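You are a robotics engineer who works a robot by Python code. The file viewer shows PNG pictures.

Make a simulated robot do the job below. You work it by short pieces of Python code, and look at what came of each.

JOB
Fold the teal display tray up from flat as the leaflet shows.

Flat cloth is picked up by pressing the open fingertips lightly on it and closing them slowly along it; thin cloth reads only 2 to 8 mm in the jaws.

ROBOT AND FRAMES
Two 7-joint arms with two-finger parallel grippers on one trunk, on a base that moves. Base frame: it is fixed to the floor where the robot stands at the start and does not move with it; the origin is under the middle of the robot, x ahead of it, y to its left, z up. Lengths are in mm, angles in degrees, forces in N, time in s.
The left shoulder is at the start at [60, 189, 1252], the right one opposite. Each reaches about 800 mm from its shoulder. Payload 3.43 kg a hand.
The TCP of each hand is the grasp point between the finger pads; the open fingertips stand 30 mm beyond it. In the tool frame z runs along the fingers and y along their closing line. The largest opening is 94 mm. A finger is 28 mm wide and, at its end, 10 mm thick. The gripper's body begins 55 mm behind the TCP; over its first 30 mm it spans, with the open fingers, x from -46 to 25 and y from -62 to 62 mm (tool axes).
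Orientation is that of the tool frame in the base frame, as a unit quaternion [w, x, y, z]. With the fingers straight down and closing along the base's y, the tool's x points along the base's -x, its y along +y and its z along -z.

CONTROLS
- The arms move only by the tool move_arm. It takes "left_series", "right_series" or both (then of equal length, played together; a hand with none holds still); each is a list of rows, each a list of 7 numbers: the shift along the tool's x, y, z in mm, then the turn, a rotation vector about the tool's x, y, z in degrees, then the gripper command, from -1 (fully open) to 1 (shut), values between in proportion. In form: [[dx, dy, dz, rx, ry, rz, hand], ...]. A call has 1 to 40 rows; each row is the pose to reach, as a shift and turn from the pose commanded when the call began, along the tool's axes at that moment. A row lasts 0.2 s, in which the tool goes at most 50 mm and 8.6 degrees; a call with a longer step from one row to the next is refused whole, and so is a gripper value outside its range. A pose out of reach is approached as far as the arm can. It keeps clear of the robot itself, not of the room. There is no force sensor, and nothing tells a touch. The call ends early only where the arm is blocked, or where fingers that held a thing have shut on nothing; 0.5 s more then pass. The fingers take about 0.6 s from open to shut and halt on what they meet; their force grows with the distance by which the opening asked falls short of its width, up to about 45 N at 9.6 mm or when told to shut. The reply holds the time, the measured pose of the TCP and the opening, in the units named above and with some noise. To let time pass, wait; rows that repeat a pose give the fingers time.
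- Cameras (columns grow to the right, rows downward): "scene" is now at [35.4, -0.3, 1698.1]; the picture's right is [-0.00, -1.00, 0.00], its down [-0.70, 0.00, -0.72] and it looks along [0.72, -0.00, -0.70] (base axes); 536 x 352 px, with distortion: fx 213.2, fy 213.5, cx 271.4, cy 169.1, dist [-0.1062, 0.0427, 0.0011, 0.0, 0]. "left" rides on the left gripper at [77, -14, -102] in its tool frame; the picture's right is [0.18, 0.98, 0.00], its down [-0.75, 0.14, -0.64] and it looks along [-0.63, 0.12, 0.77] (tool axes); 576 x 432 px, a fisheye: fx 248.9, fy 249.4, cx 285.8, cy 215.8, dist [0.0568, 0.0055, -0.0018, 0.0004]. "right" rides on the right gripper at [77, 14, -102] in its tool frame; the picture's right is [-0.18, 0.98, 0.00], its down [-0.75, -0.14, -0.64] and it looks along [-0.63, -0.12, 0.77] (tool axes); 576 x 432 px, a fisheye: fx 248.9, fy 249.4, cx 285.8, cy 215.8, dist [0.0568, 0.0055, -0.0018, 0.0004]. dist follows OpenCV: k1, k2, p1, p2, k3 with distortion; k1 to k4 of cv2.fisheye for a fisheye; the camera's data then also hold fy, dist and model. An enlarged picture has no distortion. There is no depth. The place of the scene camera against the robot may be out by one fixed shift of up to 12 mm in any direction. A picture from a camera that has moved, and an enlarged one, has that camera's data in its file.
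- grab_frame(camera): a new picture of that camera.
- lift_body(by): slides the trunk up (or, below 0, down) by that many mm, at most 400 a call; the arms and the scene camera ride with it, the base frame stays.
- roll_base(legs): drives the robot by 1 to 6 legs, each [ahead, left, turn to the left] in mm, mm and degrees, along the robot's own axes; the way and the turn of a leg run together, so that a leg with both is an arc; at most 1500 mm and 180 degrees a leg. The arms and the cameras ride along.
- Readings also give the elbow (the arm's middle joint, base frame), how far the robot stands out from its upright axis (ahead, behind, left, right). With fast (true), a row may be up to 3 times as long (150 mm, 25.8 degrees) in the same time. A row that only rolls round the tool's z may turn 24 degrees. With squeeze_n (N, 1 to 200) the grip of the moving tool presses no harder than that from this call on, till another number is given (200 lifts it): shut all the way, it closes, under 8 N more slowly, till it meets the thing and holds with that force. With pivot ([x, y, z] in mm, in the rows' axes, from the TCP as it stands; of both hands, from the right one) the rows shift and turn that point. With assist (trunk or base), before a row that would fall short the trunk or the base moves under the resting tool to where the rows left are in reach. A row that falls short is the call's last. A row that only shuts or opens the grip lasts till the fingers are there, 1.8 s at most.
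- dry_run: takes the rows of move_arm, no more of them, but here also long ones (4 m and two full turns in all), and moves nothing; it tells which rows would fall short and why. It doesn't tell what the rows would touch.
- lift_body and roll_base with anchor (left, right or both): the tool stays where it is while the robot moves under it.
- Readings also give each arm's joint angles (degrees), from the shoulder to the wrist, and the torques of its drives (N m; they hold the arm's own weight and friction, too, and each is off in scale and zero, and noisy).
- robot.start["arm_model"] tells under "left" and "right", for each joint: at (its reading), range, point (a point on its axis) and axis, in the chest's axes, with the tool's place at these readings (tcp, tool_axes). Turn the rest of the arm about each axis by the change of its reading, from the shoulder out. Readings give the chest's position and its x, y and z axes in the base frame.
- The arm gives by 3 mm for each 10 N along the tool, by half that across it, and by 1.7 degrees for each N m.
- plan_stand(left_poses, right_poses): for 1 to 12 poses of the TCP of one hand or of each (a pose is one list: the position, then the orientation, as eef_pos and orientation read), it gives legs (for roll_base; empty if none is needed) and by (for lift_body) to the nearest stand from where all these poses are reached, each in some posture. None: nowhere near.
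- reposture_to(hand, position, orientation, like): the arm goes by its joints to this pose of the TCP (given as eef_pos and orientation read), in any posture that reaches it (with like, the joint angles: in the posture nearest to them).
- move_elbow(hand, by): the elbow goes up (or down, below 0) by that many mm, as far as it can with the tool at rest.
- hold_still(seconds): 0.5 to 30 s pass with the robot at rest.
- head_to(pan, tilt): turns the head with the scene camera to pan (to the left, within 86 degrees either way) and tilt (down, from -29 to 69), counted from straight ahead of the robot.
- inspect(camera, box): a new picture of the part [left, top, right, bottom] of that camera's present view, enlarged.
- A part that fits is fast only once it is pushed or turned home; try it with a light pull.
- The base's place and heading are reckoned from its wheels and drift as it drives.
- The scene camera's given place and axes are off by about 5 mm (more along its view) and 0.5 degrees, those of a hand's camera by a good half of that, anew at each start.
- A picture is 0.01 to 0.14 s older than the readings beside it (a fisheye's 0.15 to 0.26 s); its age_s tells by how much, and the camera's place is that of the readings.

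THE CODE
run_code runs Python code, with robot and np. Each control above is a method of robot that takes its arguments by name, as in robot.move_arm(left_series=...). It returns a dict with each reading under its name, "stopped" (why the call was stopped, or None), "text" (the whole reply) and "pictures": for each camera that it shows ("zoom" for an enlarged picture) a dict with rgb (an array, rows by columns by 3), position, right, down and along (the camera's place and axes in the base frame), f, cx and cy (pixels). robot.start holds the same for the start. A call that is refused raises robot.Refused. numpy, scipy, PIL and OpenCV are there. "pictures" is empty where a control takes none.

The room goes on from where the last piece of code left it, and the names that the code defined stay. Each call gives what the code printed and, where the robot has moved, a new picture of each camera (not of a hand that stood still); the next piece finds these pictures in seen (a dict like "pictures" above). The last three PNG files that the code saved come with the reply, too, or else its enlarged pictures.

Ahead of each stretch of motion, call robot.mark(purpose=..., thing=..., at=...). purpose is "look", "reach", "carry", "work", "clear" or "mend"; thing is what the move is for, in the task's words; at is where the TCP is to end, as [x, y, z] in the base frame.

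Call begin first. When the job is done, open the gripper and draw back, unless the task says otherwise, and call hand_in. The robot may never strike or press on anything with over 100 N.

Request:
begin()

```text
The code runs in /workdir/runs/start0.
time_s: 0.0
left_eef_pos: [395.0, 123.7, 1053.1]
left_orientation: [0.0, 0.0, 1.0, 0.0]
left_finger_gap: 93.9
left_joint angles: [-11.0, 21.0, 23.9, 110.0, 0.0, 25.1, 11.0]
left_joint torques: [-0.56, -10.99, -8.0, -2.82, 0.02, -0.01, 0.03]
left_elbow: [250.4, 153.3, 1489.1]
right_eef_pos: [333.8, -107.8, 1089.2]
right_orientation: [-0.001, -0.001, 1.0, 0.0]
right_finger_gap: 94.2
right_joint angles: [-16.6, 13.0, 16.1, 127.2, 0.0, 23.7, 16.6]
right_joint torques: [-0.01, -9.48, -6.61, -3.22, -0.03, 0.03, -0.04]
right_elbow: [197.1, -148.6, 1528.2]
trunk travel left (down, up): [-824.0, 166.0]
robot x, y, heading: [-0.1, 0.1, 0.0]
stands out: [443.0, 230.0, 266.0, 270.0]
chest position: [2.5, 0.1, 1250.6]
chest axes: [[1.0, 0.0, -0.0013], [0.0, 1.0, 0.0], [0.0013, 0.0, 1.0]]
head pan, tilt: [-0.2, 44.2]
at 0 s; pictures: scene, right, left
```

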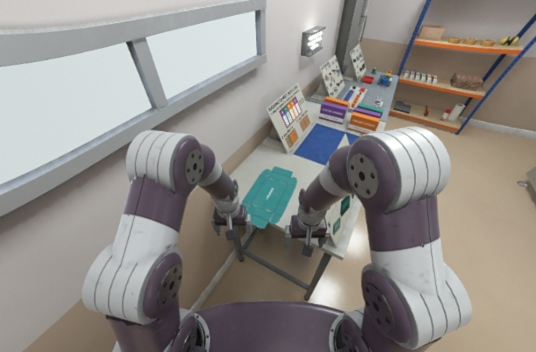

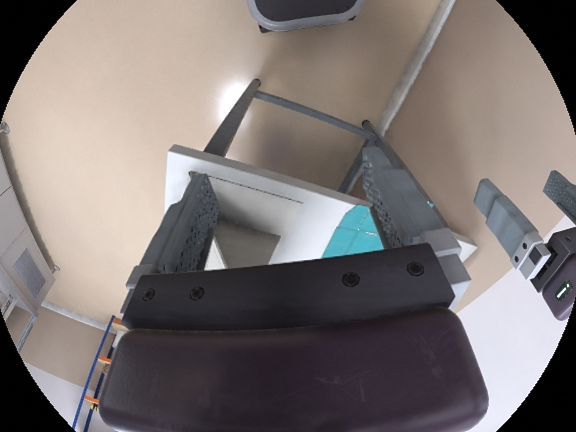

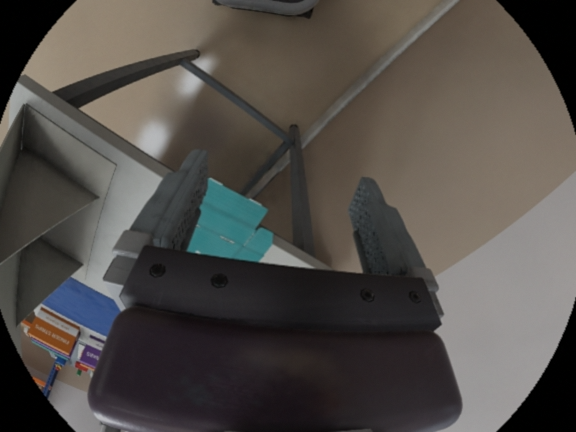

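```python
from PIL import Image
import json
print({k:(v if k not in ('pictures','text') else None) for k,v in robot.start.items()})
for k,v in robot.start['pictures'].items():
    print(k,{a:b for a,b in v.items() if a!='rgb'})
r=robot.inspect(camera="scene",box=[220,140,320,240])
print({a:b for a,b in r['pictures']['zoom'].items() if a!='rgb'}, r['pictures']['zoom']['rgb'].shape)
r=robot.inspect(camera="scene",box=[300,160,400,260])
r=robot.inspect(camera="scene",box=[250,60,390,180])
```

```text
{'stopped': None, 'text': None, 'time_s': 0.0, 'left_eef_pos': [395.0, 123.7, 1053.1], 'left_orientation': [0.0, 0.0, 1.0, 0.0], 'left_finger_gap': 93.9, 'left_joint angles': [-11.0, 21.0, 23.9, 110.0, 0.0, 25.1, 11.0], 'left_joint torques': [-0.56, -10.99, -8.0, -2.82, 0.02, -0.01, 0.03], 'left_elbow': [250.4, 153.3, 1489.1], 'right_eef_pos': [333.8, -107.8, 1089.2], 'right_orientation': [-0.001, -0.001, 1.0, 0.0], 'right_finger_gap': 94.2, 'right_joint angles': [-16.6, 13.0, 16.1, 127.2, 0.0, 23.7, 16.6], 'right_joint torques': [-0.01, -9.48, -6.61, -3.22, -0.03, 0.03, -0.04], 'right_elbow': [197.1, -148.6, 1528.2], 'trunk travel left (down, up)': [-824.0, 166.0], 'robot x, y, heading': [-0.1, 0.1, 0.0], 'stands out': [443.0, 230.0, 266.0, 270.0], 'chest position': [2.5, 0.1, 1250.6], 'chest axes': [[1.0, 0.0, -0.0013], [0.0, 1.0, 0.0], [0.0013, 0.0, 1.0]], 'head pan, tilt': [-0.2, 44.2], 'pictures': None, 'arm_model': {'left': {'at': [-11.02, 21.02, 23.91, 109.98, -0.02, 25.06, 11.03], 'range': [[-129.0, 129.0], [-18.0, 155.0], [-26.0, 95.0], [2.0, 147.0], [-164.0, 164.0], [-115.0, 55.0], [-172.0, 172.0]], 'point': [[58.5, 188.8, -99.5], [58.3, 188.8, 0.5], [114.0, 177.9, 148.8], [248.1, 151.8, 236.8], [315.0, 138.8, 173.3], [391.8, 123.9, 6.8], [391.9, 123.9, -63.2]], 'axis':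 [[-0.0013, 0.0, 1.0], [0.1911, 0.9816, 0.0003], [0.1911, 0.9816, 0.0003], [0.1911, 0.9816, 0.0003], [-0.4174, 0.081, 0.9051], [0.1913, 0.9815, 0.0004], [-0.0018, -0.0001, 1.0]], 'slides': [False, False, False, False, False, False, False], 'tcp': [392.1, 123.9, -198.2], 'tool_axes': [[-1.0, 0.0, -0.0018], [0.0, 1.0, 0.0001], [0.0018, 0.0001, -1.0]]}, 'right': {'at': [-16.63, 12.98, 16.13, 127.22, -0.02, 23.65, 16.65], 'range': [[-129.0, 129.0], [-18.0, 155.0], [-26.0, 95.0], [2.0, 147.0], [-164.0, 164.0], [-115.0, 55.0], [-172.0, 172.0]], 'point': [[58.5, -188.9, -99.5], [58.3, -188.9, 0.5], [92.3, -178.7, 155.2], [195.2, -147.9, 277.2], [259.0, -128.9, 211.9], [330.0, -107.7, 43.6], [330.1, -107.7, -26.4]], 'axis': [[0.0013, 0.0, -1.0], [-0.2862, 0.9582, -0.0003], [-0.2862, 0.9582, -0.0003], [-0.2862, 0.9582, -0.0003], [0.3858, 0.1149, -0.9154], [-0.2865, 0.9581, -0.0005], [0.0016, -0.0001, -1.0]], 'slides': [False, False, False, False, False, False, False], 'tcp': [330.3, -107.8, -161.4], 'tool_axes': [[-1.0, 0.0, -0.0016], [0.0, 1.0, -0.0001], [0.0016, -0.0001, -1.0]]}}}
scene {'position': array([ 3.5400e+01, -3.0000e-01,  1.6981e+03]), 'right': array([-0.0039, -1.    ,  0.    ]), 'down': array([-0.6975,  0.0027, -0.7165]), 'along': array([ 0.7165, -0.0028, -0.6975]), 'f': 213.2, 'cx': 271.4, 'cy': 169.1, 'fy': 213.5, 'dist': array([-0.1062,  0.0427,  0.0011,  0.    ,  0.    ]), 'model': 'radial', 'age_s': 0.049}
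right {'position': array([ 255.9,  -92.9, 1190.3]), 'right': array([ 1.848e-01,  9.828e-01, -8.000e-04]), 'down': array([ 0.7558, -0.1416,  0.6393]), 'along': array([ 0.6282, -0.1188, -0.769 ]), 'f': 248.9, 'cx': 285.8, 'cy': 215.8, 'fy': 249.4, 'dist': array([ 0.0568,  0.0055, -0.0018,  0.0004]), 'model': 'fisheye', 'age_s': 0.183}
left {'position': array([ 317.7,  109. , 1155. ]), 'right': array([-0.1857,  0.9826,  0.0011]), 'down': array([0.7541, 0.1417, 0.6412]), 'along': array([ 0.6299,  0.12  , -0.7673]), 'f': 248.9, 'cx': 285.8, 'cy': 215.8, 'fy': 249.4, 'dist': array([ 0.0568,  0.0055, -0.0018,  0.0004]), 'model': 'fisheye', 'age_s': 0.209}
{'position': array([ 3.5400e+01, -3.0000e-01,  1.6981e+03]), 'right': array([-0.0039, -1.    ,  0.    ]), 'down': array([-0.6975,  0.0027, -0.7165]), 'along': array([ 0.7165, -0.0028, -0.6975]), 'f': 738.8, 'cx': 272.8, 'cy': 101.5, 'age_s': 0.049} (351, 536, 3)
at 0 s; pictures: 002_zoom.png, 003_zoom.png, 004_zoom.png
```

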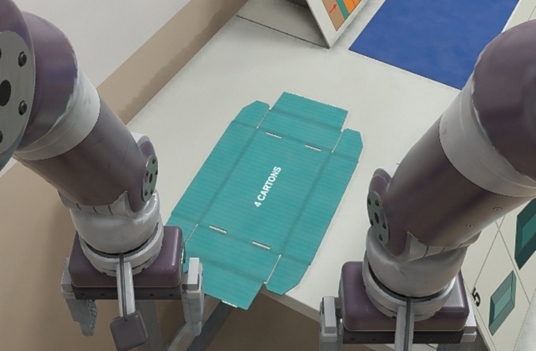

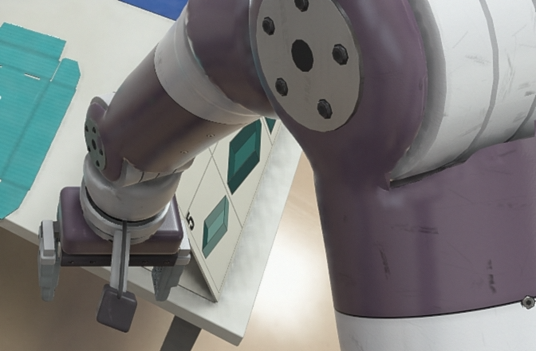

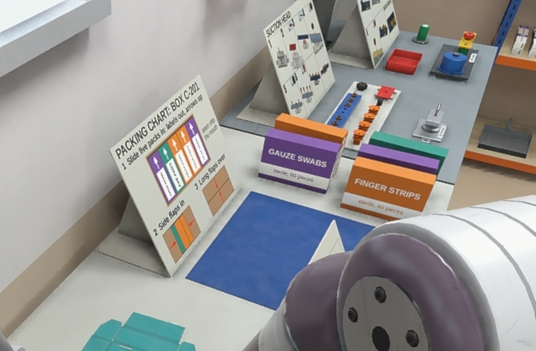

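```python
import cv2
from scipy.spatial.transform import Rotation as R
def ray(cam,uv):
    u,v=uv
    f=cam['f'];fy=cam.get('fy',f)
    K=np.array([[f,0,cam['cx']],[0,fy,cam['cy']],[0,0,1]])
    p=np.array([[[u,v]]],float)
    if 'dist' in cam and cam['dist'] is not None:
        if cam.get('model')=='fisheye':
            q=cv2.fisheye.undistortPoints(p,K,np.array(cam['dist'],float))[0,0]
        else:
            q=cv2.undistortPointsIter(p,K,np.array(cam['dist'],float),None,None,(3,100,1e-9))[0,0]
    else:
        q=np.array([(u-cam['cx'])/f,(v-cam['cy'])/fy])
    d=q[0]*np.array(cam['right'])+q[1]*np.array(cam['down'])+np.array(cam['along'])
    return np.array(cam['position'],float),d/np.linalg.norm(d)
def proj(cam,P):
    P=np.atleast_2d(np.array(P,float))-np.array(cam['position'])
    c=np.stack([P@np.array(cam['right']),P@np.array(cam['down']),P@np.array(cam['along'])],1)
    f=cam['f'];fy=cam.get('fy',f)
    K=np.array([[f,0,cam['cx']],[0,fy,cam['cy']],[0,0,1]])
    if 'dist' in cam and cam['dist'] is not None:
        if cam.get('model')=='fisheye':
            r=np.hypot(c[:,0],c[:,1]);th=np.arctan2(r,c[:,2]);k=cam['dist']
            td=th*(1+k[0]*th**2+k[1]*th**4+k[2]*th**6+k[3]*th**8)
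            s=td/np.maximum(r,1e-9)
            return np.stack([cam['cx']+f*c[:,0]*s,cam['cy']+fy*c[:,1]*s],1)
        return cv2.projectPoints(c,np.zeros(3),np.zeros(3),K,np.array(cam['dist'],float))[0][:,0]
    return np.stack([cam['cx']+f*c[:,0]/c[:,2],cam['cy']+fy*c[:,1]/c[:,2]],1)
def onz(cam,uv,z):
    o,d=ray(cam,uv);return o+d*(z-o[2])/d[2]
def tri(obs):
    A=np.zeros((3,3));b=np.zeros(3);rs=[]
    for cam,uv in obs:
        o,d=ray(cam,uv);M=np.eye(3)-np.outer(d,d);A+=M;b+=M@o;rs.append((o,M))
    p=np.linalg.solve(A,b)
    return p,[round(float(np.linalg.norm(M@(p-o))),1) for o,M in rs]
np.set_printoptions(precision=1,suppress=True)
S=robot.start['pictures']
print(tri([(S['scene'],(343,257)),(S['right'],(169,151)),(S['left'],(20,84))]))
z1=robot.inspect(camera="scene",box=[235,160,310,235])['pictures']['zoom']
z2=robot.inspect(camera="left",box=[170,160,310,280])['pictures']['zoom']
z3=robot.inspect(camera="right",box=[150,130,330,280])['pictures']['zoom']
for z in (z1,z2,z3): print(z['rgb'].shape,{a:b for a,b in z.items() if a!='rgb'})
```

```text
(array([ 381.7, -295.9,  851.4]), [9.2, 12.1, 3.6])
(351, 536, 3) {'position': array([  35.4,   -0.3, 1698.1]), 'right': array([-0., -1.,  0.]), 'down': array([-0.7,  0. , -0.7]), 'along': array([ 0.7, -0. , -0.7]), 'f': 988.6, 'cx': 262.6, 'cy': 42.1, 'age_s': 0.049}
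(576, 576, 3) {'position': array([ 317.7,  109. , 1155. ]), 'right': array([-0.2,  1. ,  0. ]), 'down': array([0.8, 0.1, 0.6]), 'along': array([ 0.6,  0.1, -0.8]), 'f': 953.1, 'cx': 481.0, 'cy': 270.0, 'age_s': 0.209}
(576, 576, 3) {'position': array([ 255.9,  -92.9, 1190.3]), 'right': array([ 0.2,  1. , -0. ]), 'down': array([ 0.8, -0.1,  0.6]), 'along': array([ 0.6, -0.1, -0.8]), 'f': 718.0, 'cx': 442.8, 'cy': 324.5, 'age_s': 0.183}
at 0 s; pictures: 005_zoom.png, 006_zoom.png, 007_zoom.png
```

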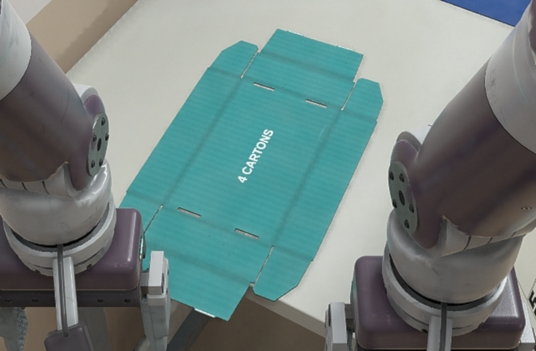

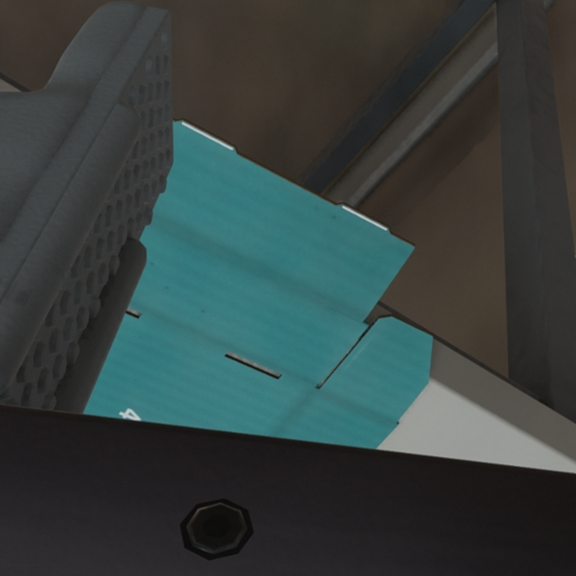

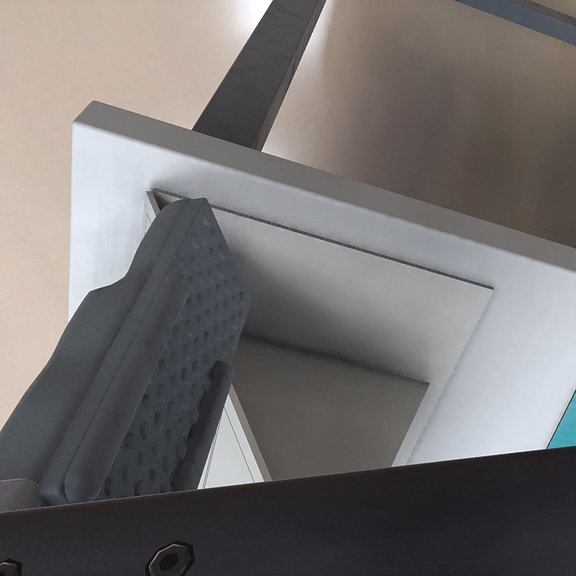

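```python
print(tri([(z1,(177,208.5)),(z2,(281,377))]))
print(tri([(z1,(200.5,216.5)),(z2,(225,354.5))]))
print(tri([(z1,(235,230)),(z2,(141,315))]))
print(tri([(z1,(161.5,205)),(z2,(318,387))]))
def save(img,name,s=1):
    im=Image.fromarray(img)
    if s!=1: im=im.resize((int(im.width*s),int(im.height*s)),Image.BICUBIC)
    im.save(name)
za=robot.inspect(camera="scene",box=[238,190,298,232])['pictures']['zoom']
zb=robot.inspect(camera="scene",box=[248,162,308,202])['pictures']['zoom']
save(za['rgb'],'a.png',2);save(zb['rgb'],'b.png',2)
```

```text
(array([651.7,  82.4, 851.2]), [5.5, 5.5])
(array([636.8,  57.3, 856.7]), [5.6, 5.6])
(array([616.5,  22.1, 860.5]), [5.7, 5.7])
(array([661.5,  99.5, 845. ]), [5.3, 5.3])
at 0 s; pictures: a.png, b.png
```

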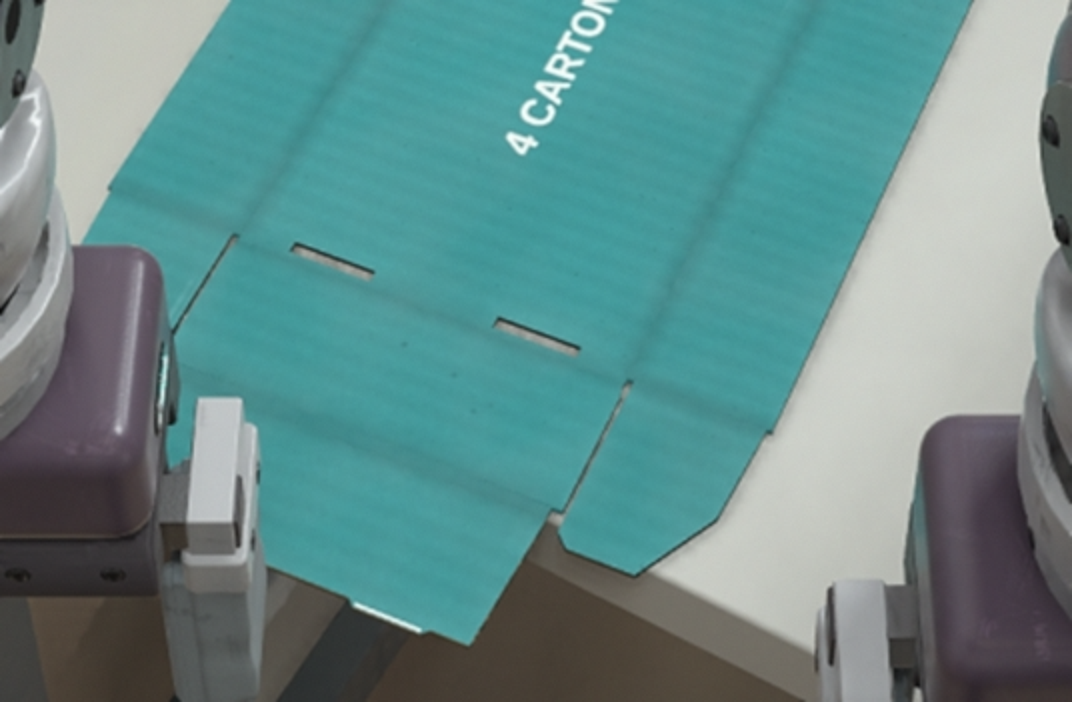

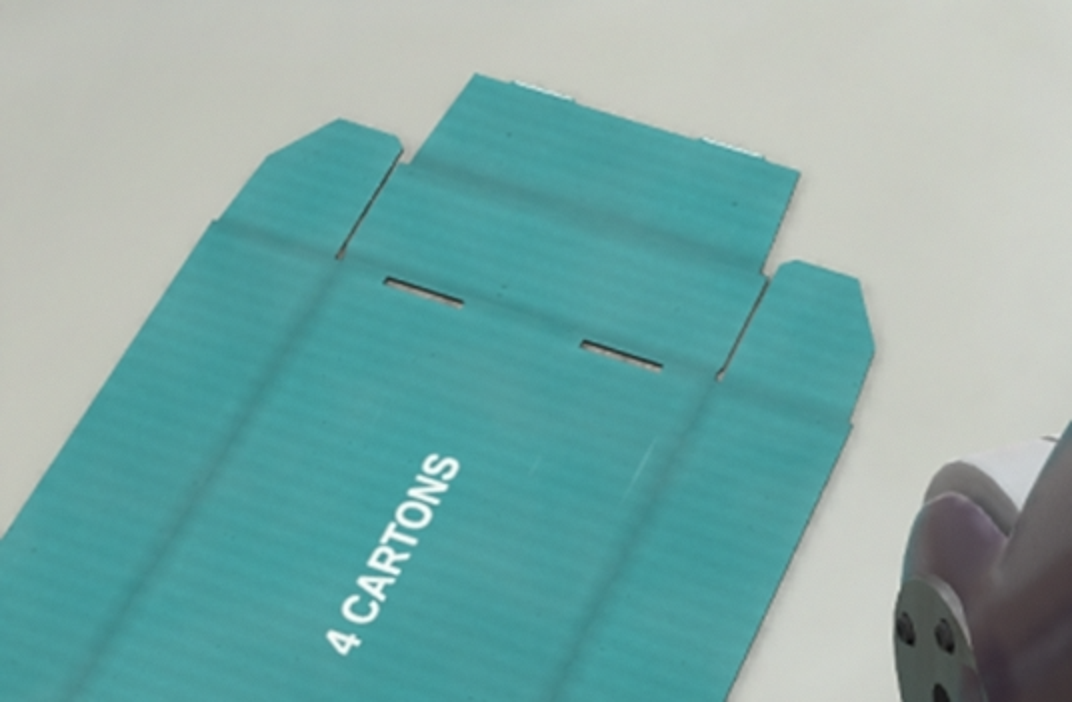

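```python
def h(uv): return ((uv[0]+.5)/2-.5,(uv[1]+.5)/2-.5)
pa={'nL':(236,236),'nR':(629,382),'nLwall':(108,188),'nRwall':(773,433),'nR_outtop':(562,513),'nR_intip':(472,645),'nR_ear1':(717,521),'nR_ear2':(637,575),'nR_ear3':(567,548)}
pb={'fL':(340,260),'fR':(719,379),'fLwall':(213,219),'fRwall':(852,424),'fLtip':(475,73),'fRtip':(800,172),'fRouttop':(767,277),'fLouttop':(398,161)}
for Z in (850,820):
    P={k:onz(za,h(v),Z) for k,v in pa.items()}
    P.update({k:onz(zb,h(v),Z) for k,v in pb.items()})
    for k,v in P.items(): print(k,v)
    print('W',np.linalg.norm(P['nL']-P['nR']),np.linalg.norm(P['fL']-P['fR']),'L',np.linalg.norm(P['nL']-P['fL']),np.linalg.norm(P['nR']-P['fR']),'H',np.linalg.norm(P['nR']-P['nRwall']))
    d=P['fR']-P['nR'];print(np.degrees(np.arctan2(d[1],d[0])))
    for uv in [(343,257),(360,210),(385,125),(230,180),(272,135)]: print(uv,onz(S['scene'],uv,Z))
    for uv in [(73,121),(575,272),(68,300)]: print(uv,onz(z3,uv,Z))
for uv in [(307,298),(241,260)]: print('leg',uv,onz(S['scene'],uv,0))
r=robot.inspect(camera="scene",box=[315,180,375,260])
r=robot.inspect(camera="left",box=[0,60,200,330])
```

```text
nL [661.2 103.1 850. ]
nR [609.6 -12.7 850. ]
nLwall [678.9 142.7 850. ]
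nRwall [592.4 -53.1 850. ]
nR_outtop [566.8   6.3 850. ]
nR_intip [526.2  30.4 850. ]
nR_ear1 [564.1 -36.5 850. ]
nR_ear2 [547.3 -14.2 850. ]
nR_ear3 [555.7   4.9 850. ]
fL [845.9  21.5 850. ]
fR [795.4 -94.6 850. ]
fLwall [864.1  62.  850. ]
fRwall [ 777.1 -133.5  850. ]
fLtip [931.2 -22.2 850. ]
fRtip [ 884.5 -126.1  850. ]
fRouttop [ 838.1 -112.2  850. ]
fLouttop [890.    3.2 850. ]
W 126.74546706998717 126.56757780661876 L 201.9952278205768 203.01894971759438 H 43.93650629564049
-23.787587446922938
(343, 257) [ 391.7 -294.3  850. ]
(360, 210) [ 621.3 -432.3  850. ]
(385, 125) [1381.  -863.6  850. ]
(230, 180) [822.7 221.9 850. ]
(272, 135) [1240.9   -9.1  850. ]
(73, 121) [ 370.1 -302.4  850. ]
(575, 272) [509.1 -62.7 850. ]
(68, 300) [ 473.7 -362.8  850. ]
nL [683.3 106.7 820. ]
nR [629.9 -13.1 820. ]
nLwall [701.7 147.7 820. ]
nRwall [612.1 -55.  820. ]
nR_outtop [585.6   6.6 820. ]
nR_intip [543.6  31.5 820. ]
nR_ear1 [582.8 -37.8 820. ]
nR_ear2 [565.4 -14.7 820. ]
nR_ear3 [574.2   5.1 820. ]
fL [874.6  22.2 820. ]
fR [822.2 -97.9 820. ]
fLwall [893.4  64.2 820. ]
fRwall [ 803.3 -138.2  820. ]
fLtip [962.9 -23.  820. ]
fRtip [ 914.5 -130.6  820. ]
fRouttop [ 866.4 -116.2  820. ]
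fLouttop [920.2   3.4 820. ]
W 131.2288581937929 131.04467642022396 L 209.14044281246137 210.20037701570533 H 45.49068055441798
-23.787587446922927
(343, 257) [ 404.3 -304.7  820. ]
(360, 210) [ 642.  -447.6  820. ]
(385, 125) [1428.5 -894.1  820. ]
(230, 180) [850.5 229.7 820. ]
(272, 135) [1283.6   -9.4  820. ]
(73, 121) [ 380.2 -320.9  820. ]
(575, 272) [531.4 -60.  820. ]
(68, 300) [ 492.9 -386.6  820. ]
leg (307, 298) [ 449.5 -258.6    0. ]
leg (241, 260) [733.2 241.8   0. ]
at 0 s; pictures: 010_zoom.png, 011_zoom.png
```

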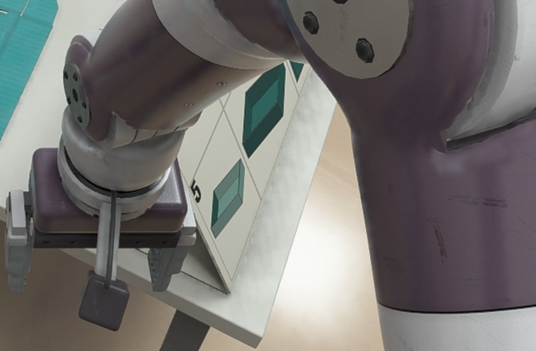

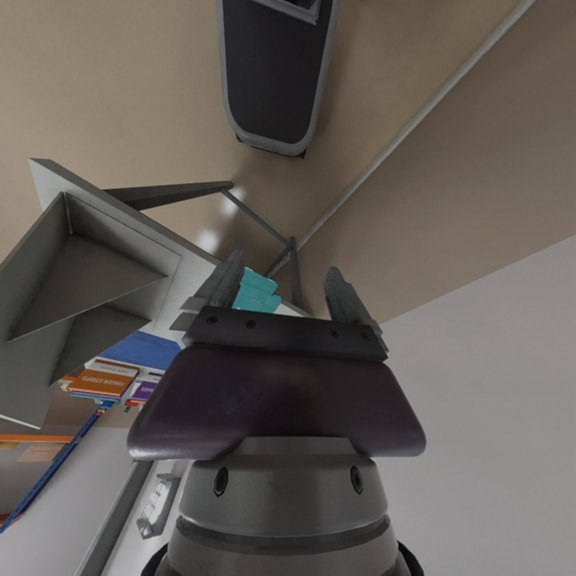

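```python
z11=r['pictures']['zoom']
z4=robot.inspect(camera="scene",box=[250,60,390,180])['pictures']['zoom']
z10=robot.inspect(camera="scene",box=[315,180,375,260])['pictures']['zoom']
print('far top',tri([(z11,(40,428)),(z4,(334,220))]))
print('plate c1',tri([(z11,(65,193)),(z3,(154,188))]))
print('plate c2',tri([(z11,(181,254)),(z3,(494,287))]))
print('face bottom',tri([(z11,(62,192)),(z3,(148,191)),(z10,(229,294))]))
print('table corner',tri([(z11,(28,158)),(z3,(73,121)),(z10,(260,338))]))
print('table corner low',tri([(z11,(51,158)),(z3,(94,100))]))
n=np.array([.5,.866,0]);t=np.array([.866,-.5,0])
for uv in [(300,250),(530,5)]:
    p=onz(z11,uv,0);print('wall',p,p@n,p@t)
for uv in [(200,305),(232,262)]:
    p=onz(S['scene'],uv,0);print('wall',p,p@n,p@t)
for uv in [(238,143),(305,157),(222,0),(340,0),(228,186),(293,242)]:
    p=onz(z11,uv,0);print('base',p,p@n,p@t)
save(S['scene']['rgb'],'a.png',2)
```

```text
far top (array([ 852.7, -354.7, 1127.1]), [5.1, 5.1])
plate c1 (array([ 411.1, -273.9,  862.2]), [3.7, 3.7])
plate c2 (array([ 502. , -109.8,  862.9]), [0.4, 0.4])
face bottom (array([ 411.1, -268.7,  872.7]), [1.1, 7.7, 7.8])
table corner (array([ 371.1, -288.2,  869.7]), [2.0, 7.8, 7.5])
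table corner low (array([ 369.6, -298.5,  830.7]), [1.5, 1.5])
wall [806.2 315.4   0. ] 676.2476355176336 540.4209751578053
wall [-388.2  979.1    0. ] 653.7912984523464 -825.7222535443651
wall [401.8 505.2   0. ] 638.4048980728793 95.33164419914434
wall [716.1 312.7   0. ] 628.8610024746358 463.82069534281413
base [ 227.2 -205.4    0. ] -64.25034187877422 299.462779716766
base [211.2 198.5   0. ] 277.4957971809608 83.64322429688693
base [-165.  -249.6    0. ] -298.67938316042034 -18.059659023834882
base [-253.2  216.     0. ] 60.40628192470641 -327.27405393963767
base [ 447.6 -282.4    0. ] -20.811983506695466 528.8115904493263
base [745.9 237.5   0. ] 578.6717338196624 527.2040702331545
at 0 s; pictures: a.png
```

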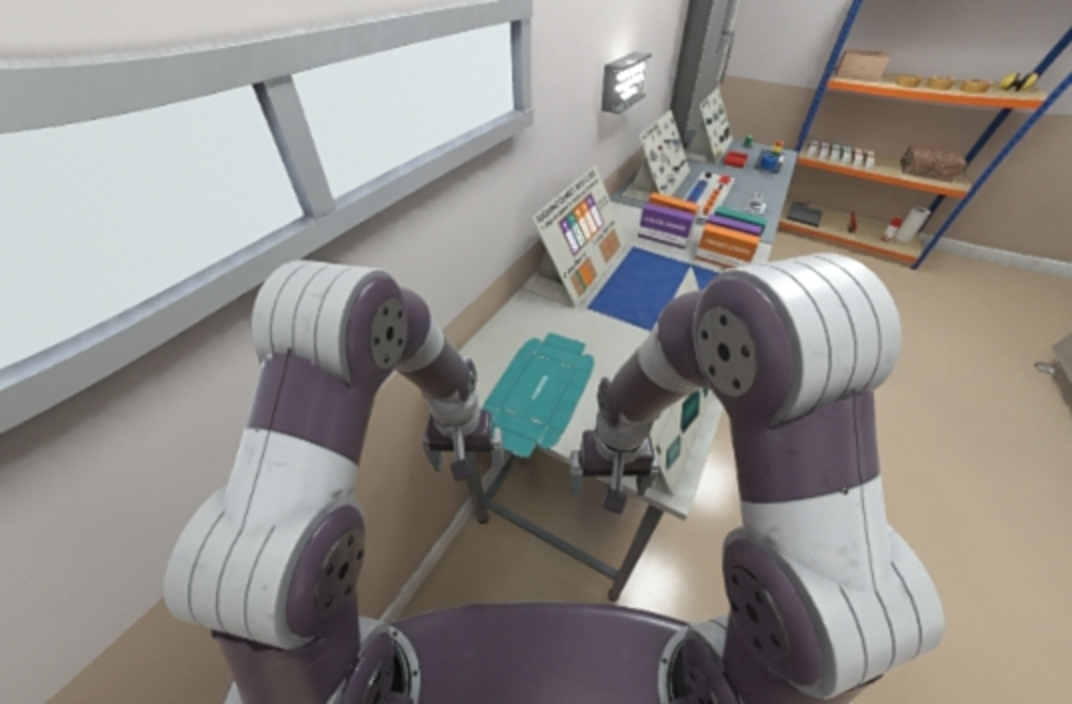

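```python
def q2R(q): return R.from_quat([q[1],q[2],q[3],q[0]]).as_matrix()
def R2q(M):
    q=R.from_matrix(M).as_quat();return [float(q[3]),float(q[0]),float(q[1]),float(q[2])]
def unit(v): v=np.array(v,float);return v/np.linalg.norm(v)
def rot(ax,deg): return R.from_rotvec(unit(ax)*np.radians(deg)).as_matrix()
Zv=np.array([0,0,1.])
DOWN=np.array([[-1,0,0],[0,1,0],[0,0,-1.]])
CMD={s:[np.array(robot.start[s+'_eef_pos'],float),q2R(robot.start[s+'_orientation']),-1.0] for s in ('left','right')}
LAST=robot.start
def gap2cmd(g): return float(np.clip(1-2*g/94,-1,1))
def resync(r,sides=('left','right')):
    for s in sides:
        CMD[s][0]=np.array(r[s+'_eef_pos'],float);CMD[s][1]=q2R(r[s+'_orientation'])
def torows(s,poses):
    p0,R0,_=CMD[s];rows=[]
    for p,M,g in poses:
        rows.append([float(x) for x in list(R0.T@(np.array(p)-p0))+list(np.degrees(R.from_matrix(R0.T@M).as_rotvec()))+[g]])
    return rows
def lerp(a,b,u):
    rv=R.from_matrix(a[1].T@b[1]).as_rotvec()
    return [np.array(a[0])*(1-u)+np.array(b[0])*u,a[1]@R.from_rotvec(rv*u).as_matrix(),a[2]*(1-u)+b[2]*u]
def nsteps(a,b,v=40,w=8):
    return max(1,int(np.ceil(max(np.linalg.norm(np.array(a[0])-np.array(b[0]))/v,np.degrees(R.from_matrix(a[1].T@b[1]).magnitude())/w))))
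def seg(a,b,v=40,w=8,n=None):
    n=n or nsteps(a,b,v,w);return [lerp(a,b,(i+1)/n) for i in range(n)]
def handcam(s,p,M):
    sg=1 if s=='left' else -1
    c=dict(S[s]);c.pop('rgb')
    M0=q2R(robot.start[s+'_orientation'])
    c['position']=np.array(p)+M@np.array([77,-14*sg,-102.])
    for k in ('right','down','along'): c[k]=M@M0.T@S[s][k]
    return c
def tn(tt,nn,z): return t*tt+n*nn+Zv*z
leaf=[tn(490,-30,862),tn(915,-30,862),tn(915,119,1127),tn(490,119,1127)]
for pos,yaw,pit in [((370,-480,1130),15,45),((380,-500,1130),25,45),((360,-470,1130),20,50)]:
    M=rot(Zv,yaw)@rot([0,1,0],-pit)@DOWN
    c=handcam('right',pos,M);print(c['position'],proj(c,leaf).tolist())
    rows=torows('right',seg(CMD['right'],[np.array(pos),M,-1]))
    print(len(rows),robot.dry_run(right_series=rows)['text'])
```

```text
[ 244.1 -499.2 1147.7] [[414.4741535788772, -9.35124073697449], [247.56301999138577, 120.57843521132958], [310.8764129900862, 228.67856913522238], [501.84256042832345, 192.04842727226196]]
10 every row is in reach
[ 259.4 -540.8 1147.7] [[410.81408016390606, 8.00323080884749], [226.07247787242807, 119.96167704504158], [285.2796114128001, 232.12938378558263], [475.84395562847476, 198.0709555289707]]
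10 every row is in reach
[ 235.3 -500.5 1136.6] [[397.2840626826949, -14.555060698954094], [223.651781053036, 107.13556208718805], [286.6009459223754, 214.71234860220446], [472.3067699781538, 184.95751492496865]]
10 every row is in reach
at 0 s; pictures: scene
```

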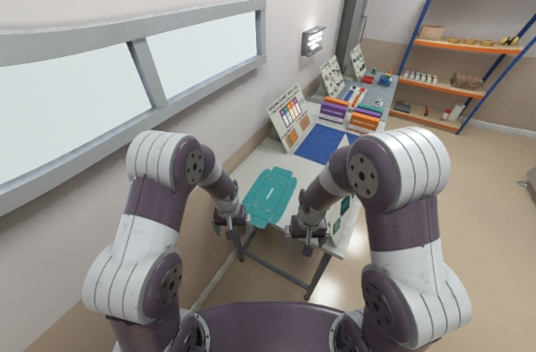

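```python
def brief(r):
    out=f"t={r['time_s']} stopped={r['stopped']}"
    for s in ('left','right'):
        p=np.array(r[s+'_eef_pos']);M=q2R(r[s+'_orientation'])
        out+=f"\n {s}: {p} err={p-CMD[s][0]} rerr={np.degrees(R.from_matrix(M@CMD[s][1].T).as_rotvec())} gap={r[s+'_finger_gap']} q={r[s+'_joint angles']} tq={r[s+'_joint torques']}"
    print(out)
def go(left=None,right=None,quiet=False,**kw):
    global LAST
    a={}
    if left and right:
        N=max(len(left),len(right));left=left+[left[-1]]*(N-len(left));right=right+[right[-1]]*(N-len(right))
    if left:a['left_series']=torows('left',left)
    if right:a['right_series']=torows('right',right)
    r=robot.move_arm(**a,**kw);LAST=r
    if r['stopped']:
        print('STOPPED',r['text']);resync(r,[s for s,x in (('left',left),('right',right)) if x])
    else:
        if left:CMD['left']=[np.array(left[-1][0],float),left[-1][1],left[-1][2]]
        if right:CMD['right']=[np.array(right[-1][0],float),right[-1][1],right[-1][2]]
    if not quiet: brief(r)
    return r
def dry(left=None,right=None):
    a={}
    if left and right:
        N=max(len(left),len(right));left=left+[left[-1]]*(N-len(left));right=right+[right[-1]]*(N-len(right))
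    if left:a['left_series']=torows('left',left)
    if right:a['right_series']=torows('right',right)
    return robot.dry_run(**a)['text']
M=rot(Zv,35)@rot([0,1,0],-42)@DOWN;pos=np.array([385,-520,1140.])
print(proj(handcam('right',pos,M),leaf))
path=seg(CMD['right'],[pos,M,-1],v=45)
d=dry(right=path);print(d)
if d.startswith('every'):
    robot.mark(purpose="look",thing="leaflet",at=pos.tolist())
    r=go(right=path)
    a=robot.inspect(camera="scene",box=[300,130,380,255])['pictures']['zoom'];save(a['rgb'],'a.png',2)
    b=robot.inspect(camera="right",box=[170,0,450,260])['pictures']['zoom'];save(b['rgb'][::-1,::-1].copy(),'b.png',2)
```

```text
[[398.4  33.2]
 [207.4 125.4]
 [259.9 241.5]
 [447.5 207.4]]
right hand would fall short: row 10 (row 10: joint 6 at its end (1 is at the shoulder); short by 33.0 mm and 4.0 degrees; another posture of the arm reaches the last pose; with assist the robot looks for a place from which the rows are in reach)
at 0 s; pictures: scene
```

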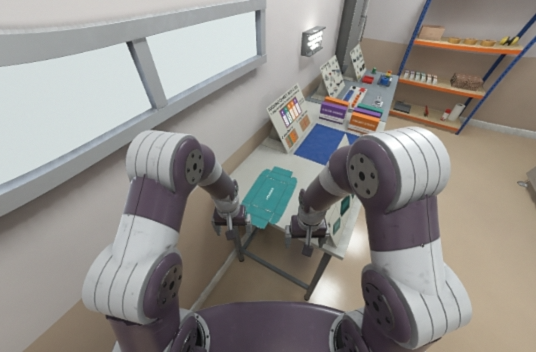

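```python
M=rot(Zv,24)@rot([0,1,0],-44)@DOWN;pos=np.array([380,-490,1130.])
path=seg(CMD['right'],[pos,M,-1],v=45)
d=dry(right=path);print(d)
if d.startswith('every'):
    robot.mark(purpose="look",thing="leaflet",at=pos.tolist())
    r=go(right=path)
    a=robot.inspect(camera="scene",box=[300,130,380,255])['pictures']['zoom'];save(a['rgb'],'a.png',2)
    b=robot.inspect(camera="right",box=[200,0,480,260])['pictures']['zoom'];save(b['rgb'][::-1,::-1].copy(),'b.png',2)
```

```text
every row is in reach
t=2.8 stopped=None
 left: [ 395.   122.2 1051.4] err=[ 0.  -1.5 -1.7] rerr=[0.1 0.1 0. ] gap=93.9 q=[-11.0, 20.8, 23.7, 110.0, 0.0, 25.6, 11.0] tq=[-0.52, -10.89, -8.02, -2.89, -0.01, 0.0, 0.03]
 right: [ 378.7 -492.5 1129.7] err=[-1.3 -2.5 -0.3] rerr=[-0.2 -0.1 -0.2] gap=94.2 q=[62.6, 18.4, 37.9, 82.6, 57.6, 55.2, -127.2] tq=[-0.04, -13.6, -9.03, -4.28, 0.62, 0.45, -0.07]
at 3 s; pictures: scene, right, a.png, b.png
```

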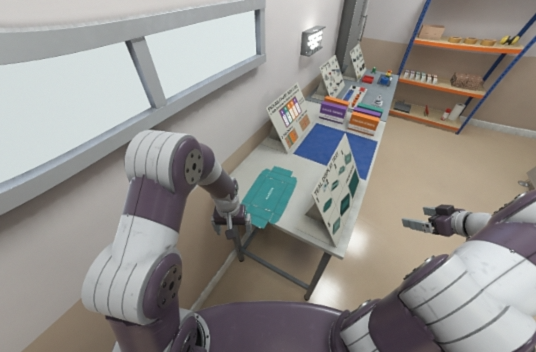

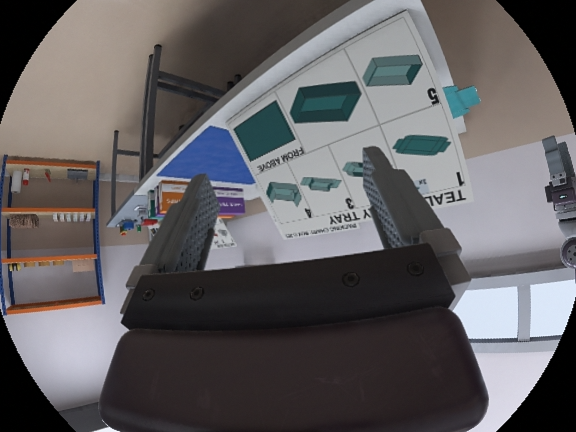

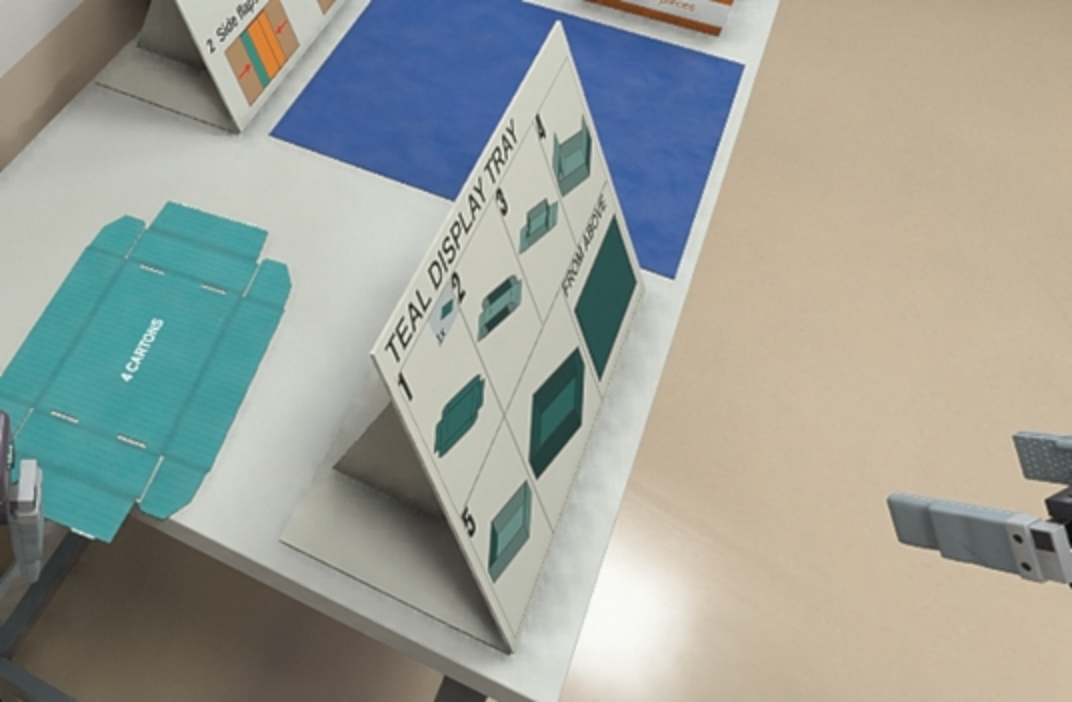

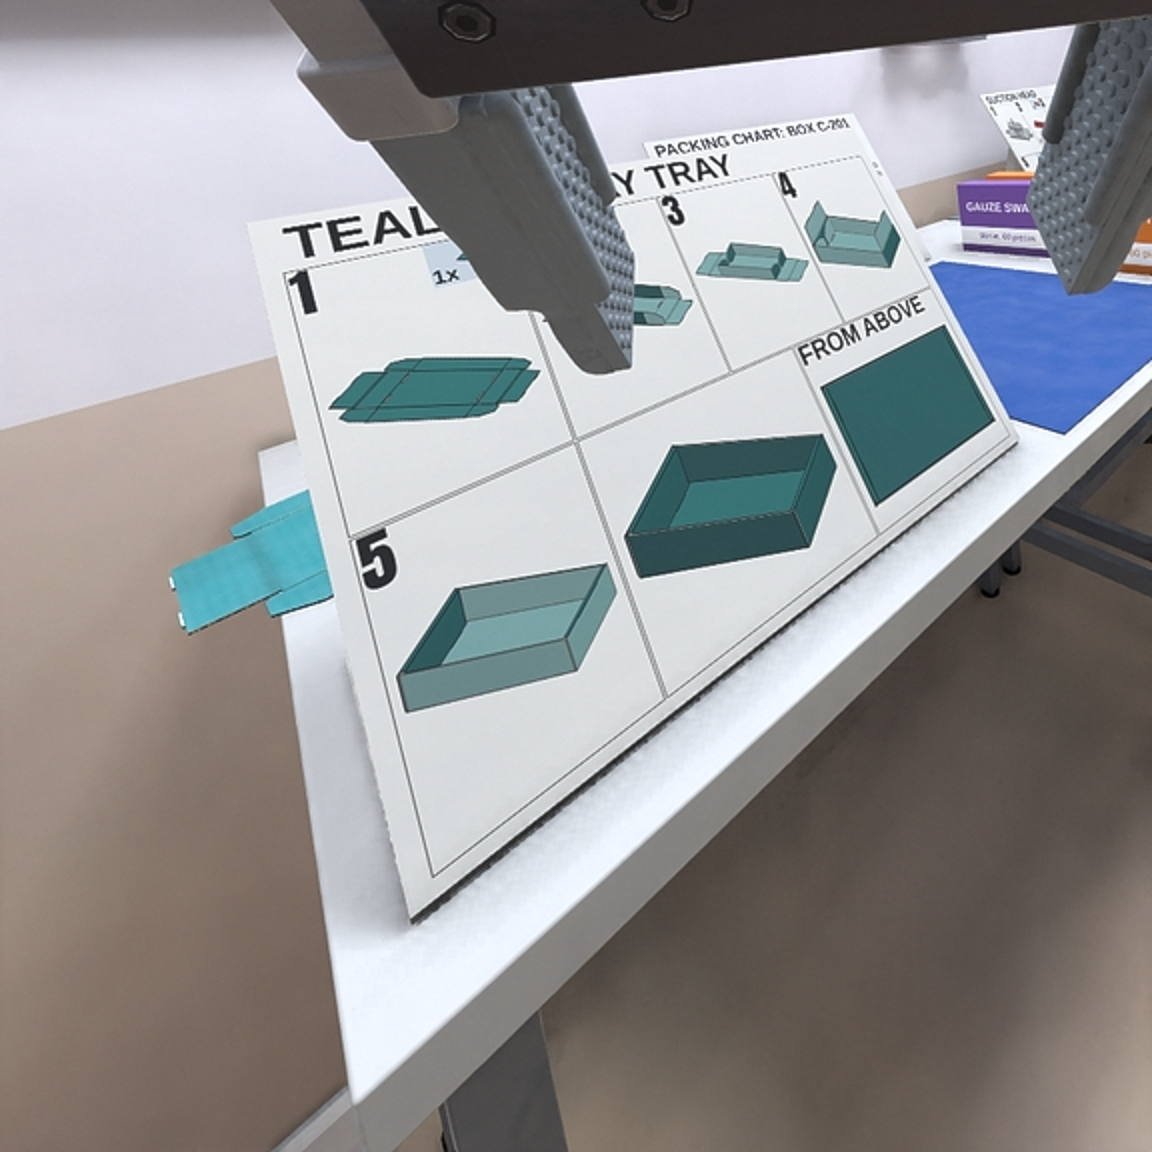

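```python
b1=robot.inspect(camera="right",box=[255,150,375,220])['pictures']['zoom'];save(b1['rgb'][::-1,::-1].copy(),'a.png',2)
b2=robot.inspect(camera="right",box=[435,70,495,130])['pictures']['zoom'];save(b2['rgb'][::-1,::-1].copy(),'b.png',2)
b3=robot.inspect(camera="scene",box=[322,160,355,200])['pictures']['zoom'];save(b3['rgb'],'c.png',2)
```

```text
at 3 s; pictures: a.png, b.png, c.png
```

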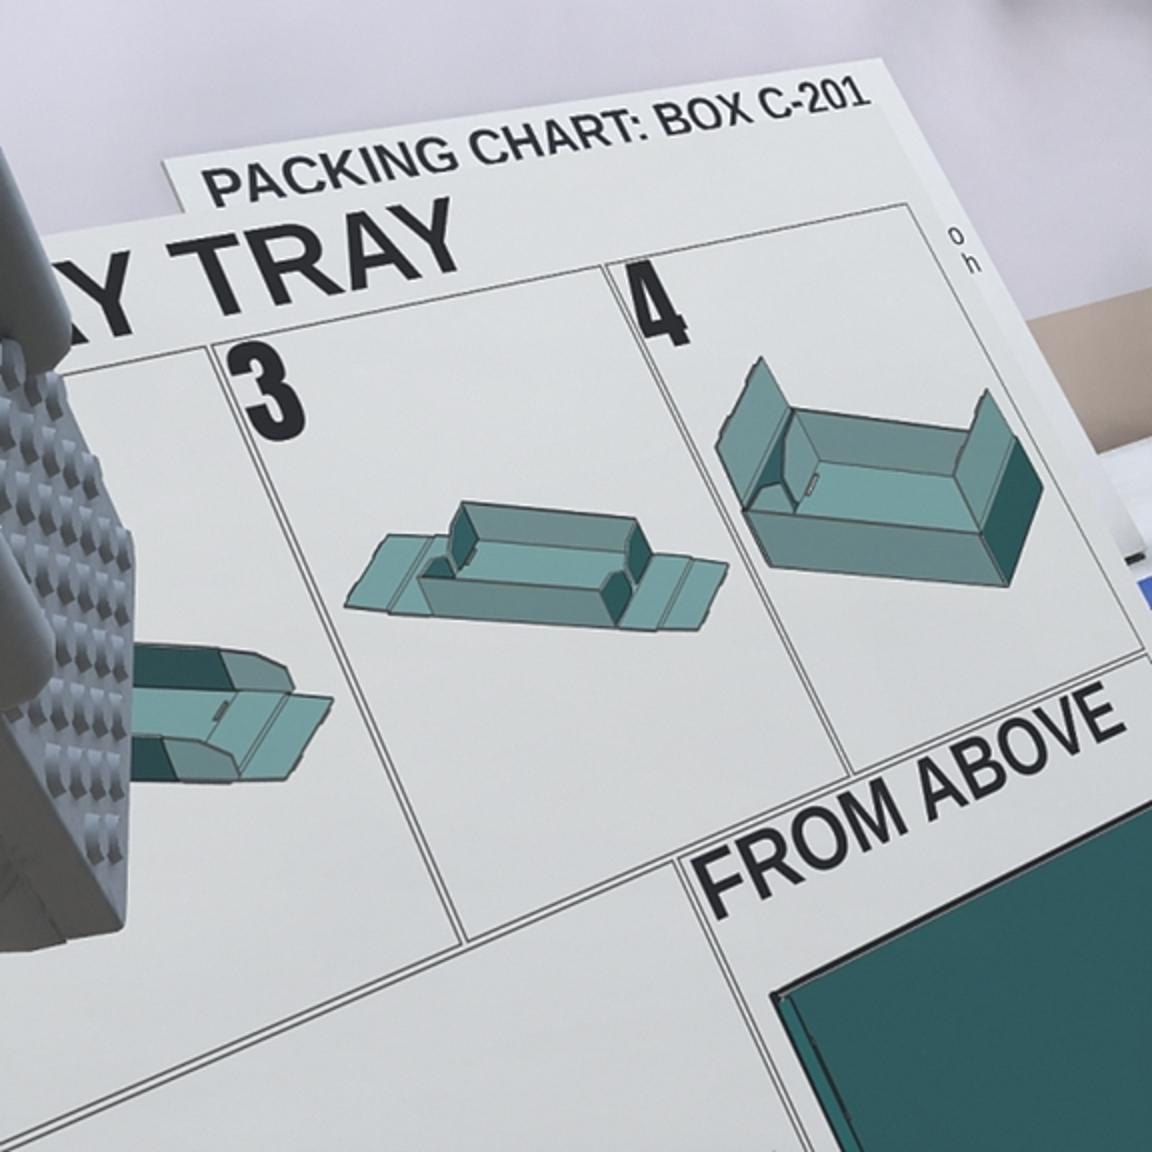

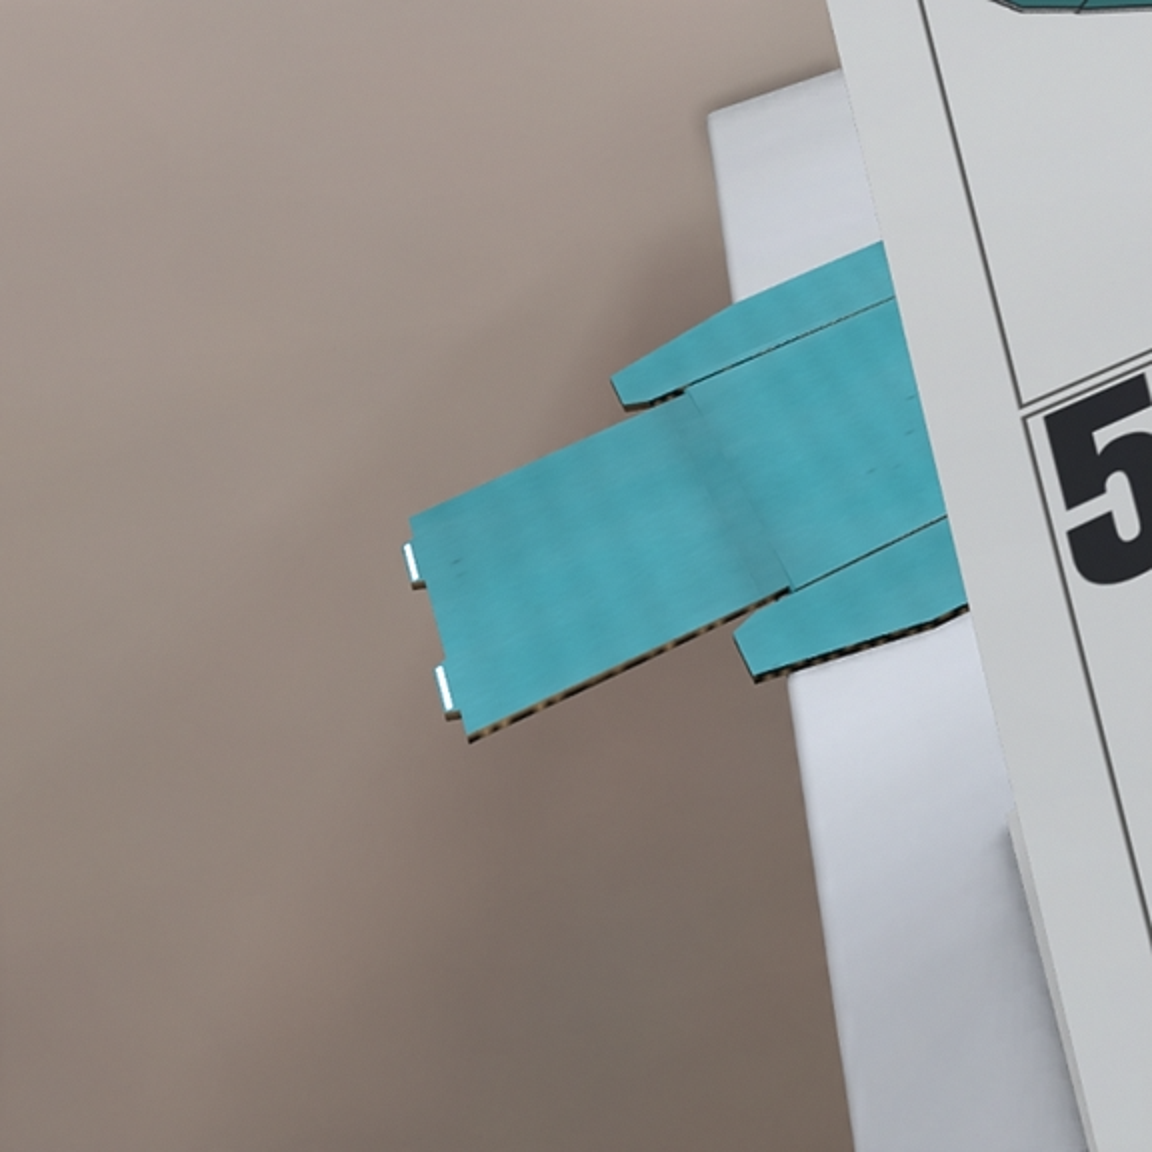

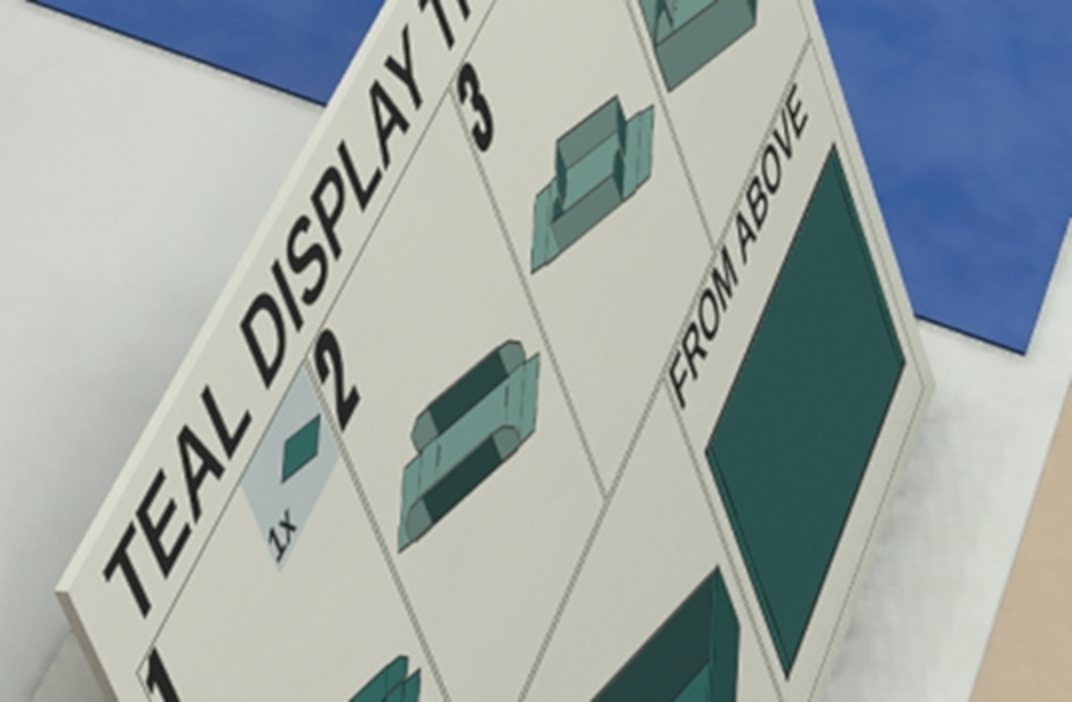

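```python
def fl(uv,N=576):
    u,v=h(uv);return (N-1-u,N-1-v)
print('tipL',tri([(z2,(415,247)),(b2,fl((410,518)))]))
print('tipR',tri([(za,h((472,645))),(b2,fl((468,737)))]))
print('earL',tri([(z2,(433,336)),(b2,fl((611,379)))]))
print('corner',tri([(z3,(73,121)),(b,fl((354,1103))),(z11,(28,158))]))
print('leaf top near',tri([(a,h((372,353))),(b,fl((246,223)))]))
print('leaf top far',tri([(a,h((559,20))),(b,fl((856,113)))]))
p=onz(b2,fl((707,115)),860);print('back corner',p,p@t,p@n)
p=onz(b,fl((354,1103)),860);print('front corner',p,p@t,p@n)
c1=robot.inspect(camera="scene",box=[395,195,470,245])['pictures']['zoom'];save(c1['rgb'],'a.png',2)
c2=robot.inspect(camera="right",box=[470,130,576,360])['pictures']['zoom'];save(c2['rgb'][::-1,::-1].copy(),'b.png',2)
c3=robot.inspect(camera="scene",box=[0,0,280,230])['pictures']['zoom'];save(c3['rgb'],'c.png',2)
S1=dict(seen)
```

```text
tipL (array([549.7, 127. , 864.6]), [0.2, 0.2])
tipR (array([512.2,  30.5, 863.5]), [5.5, 5.5])
earL (array([596.1, 141.3, 864.2]), [0.2, 0.2])
corner (array([ 370.5, -298.3,  858.5]), [3.1, 0.2, 2.8])
leaf top near (array([ 493. , -140.6, 1128.3]), [3.0, 3.0])
leaf top far (array([ 862.7, -358. , 1131.8]), [6.5, 6.5])
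back corner [712.5 297.  860. ] 468.5618304061992 613.4447594906034
front corner [ 370.2 -299.4  860. ] 470.2527697008722 -74.19956436655235
at 3 s; pictures: a.png, b.png, c.png
```

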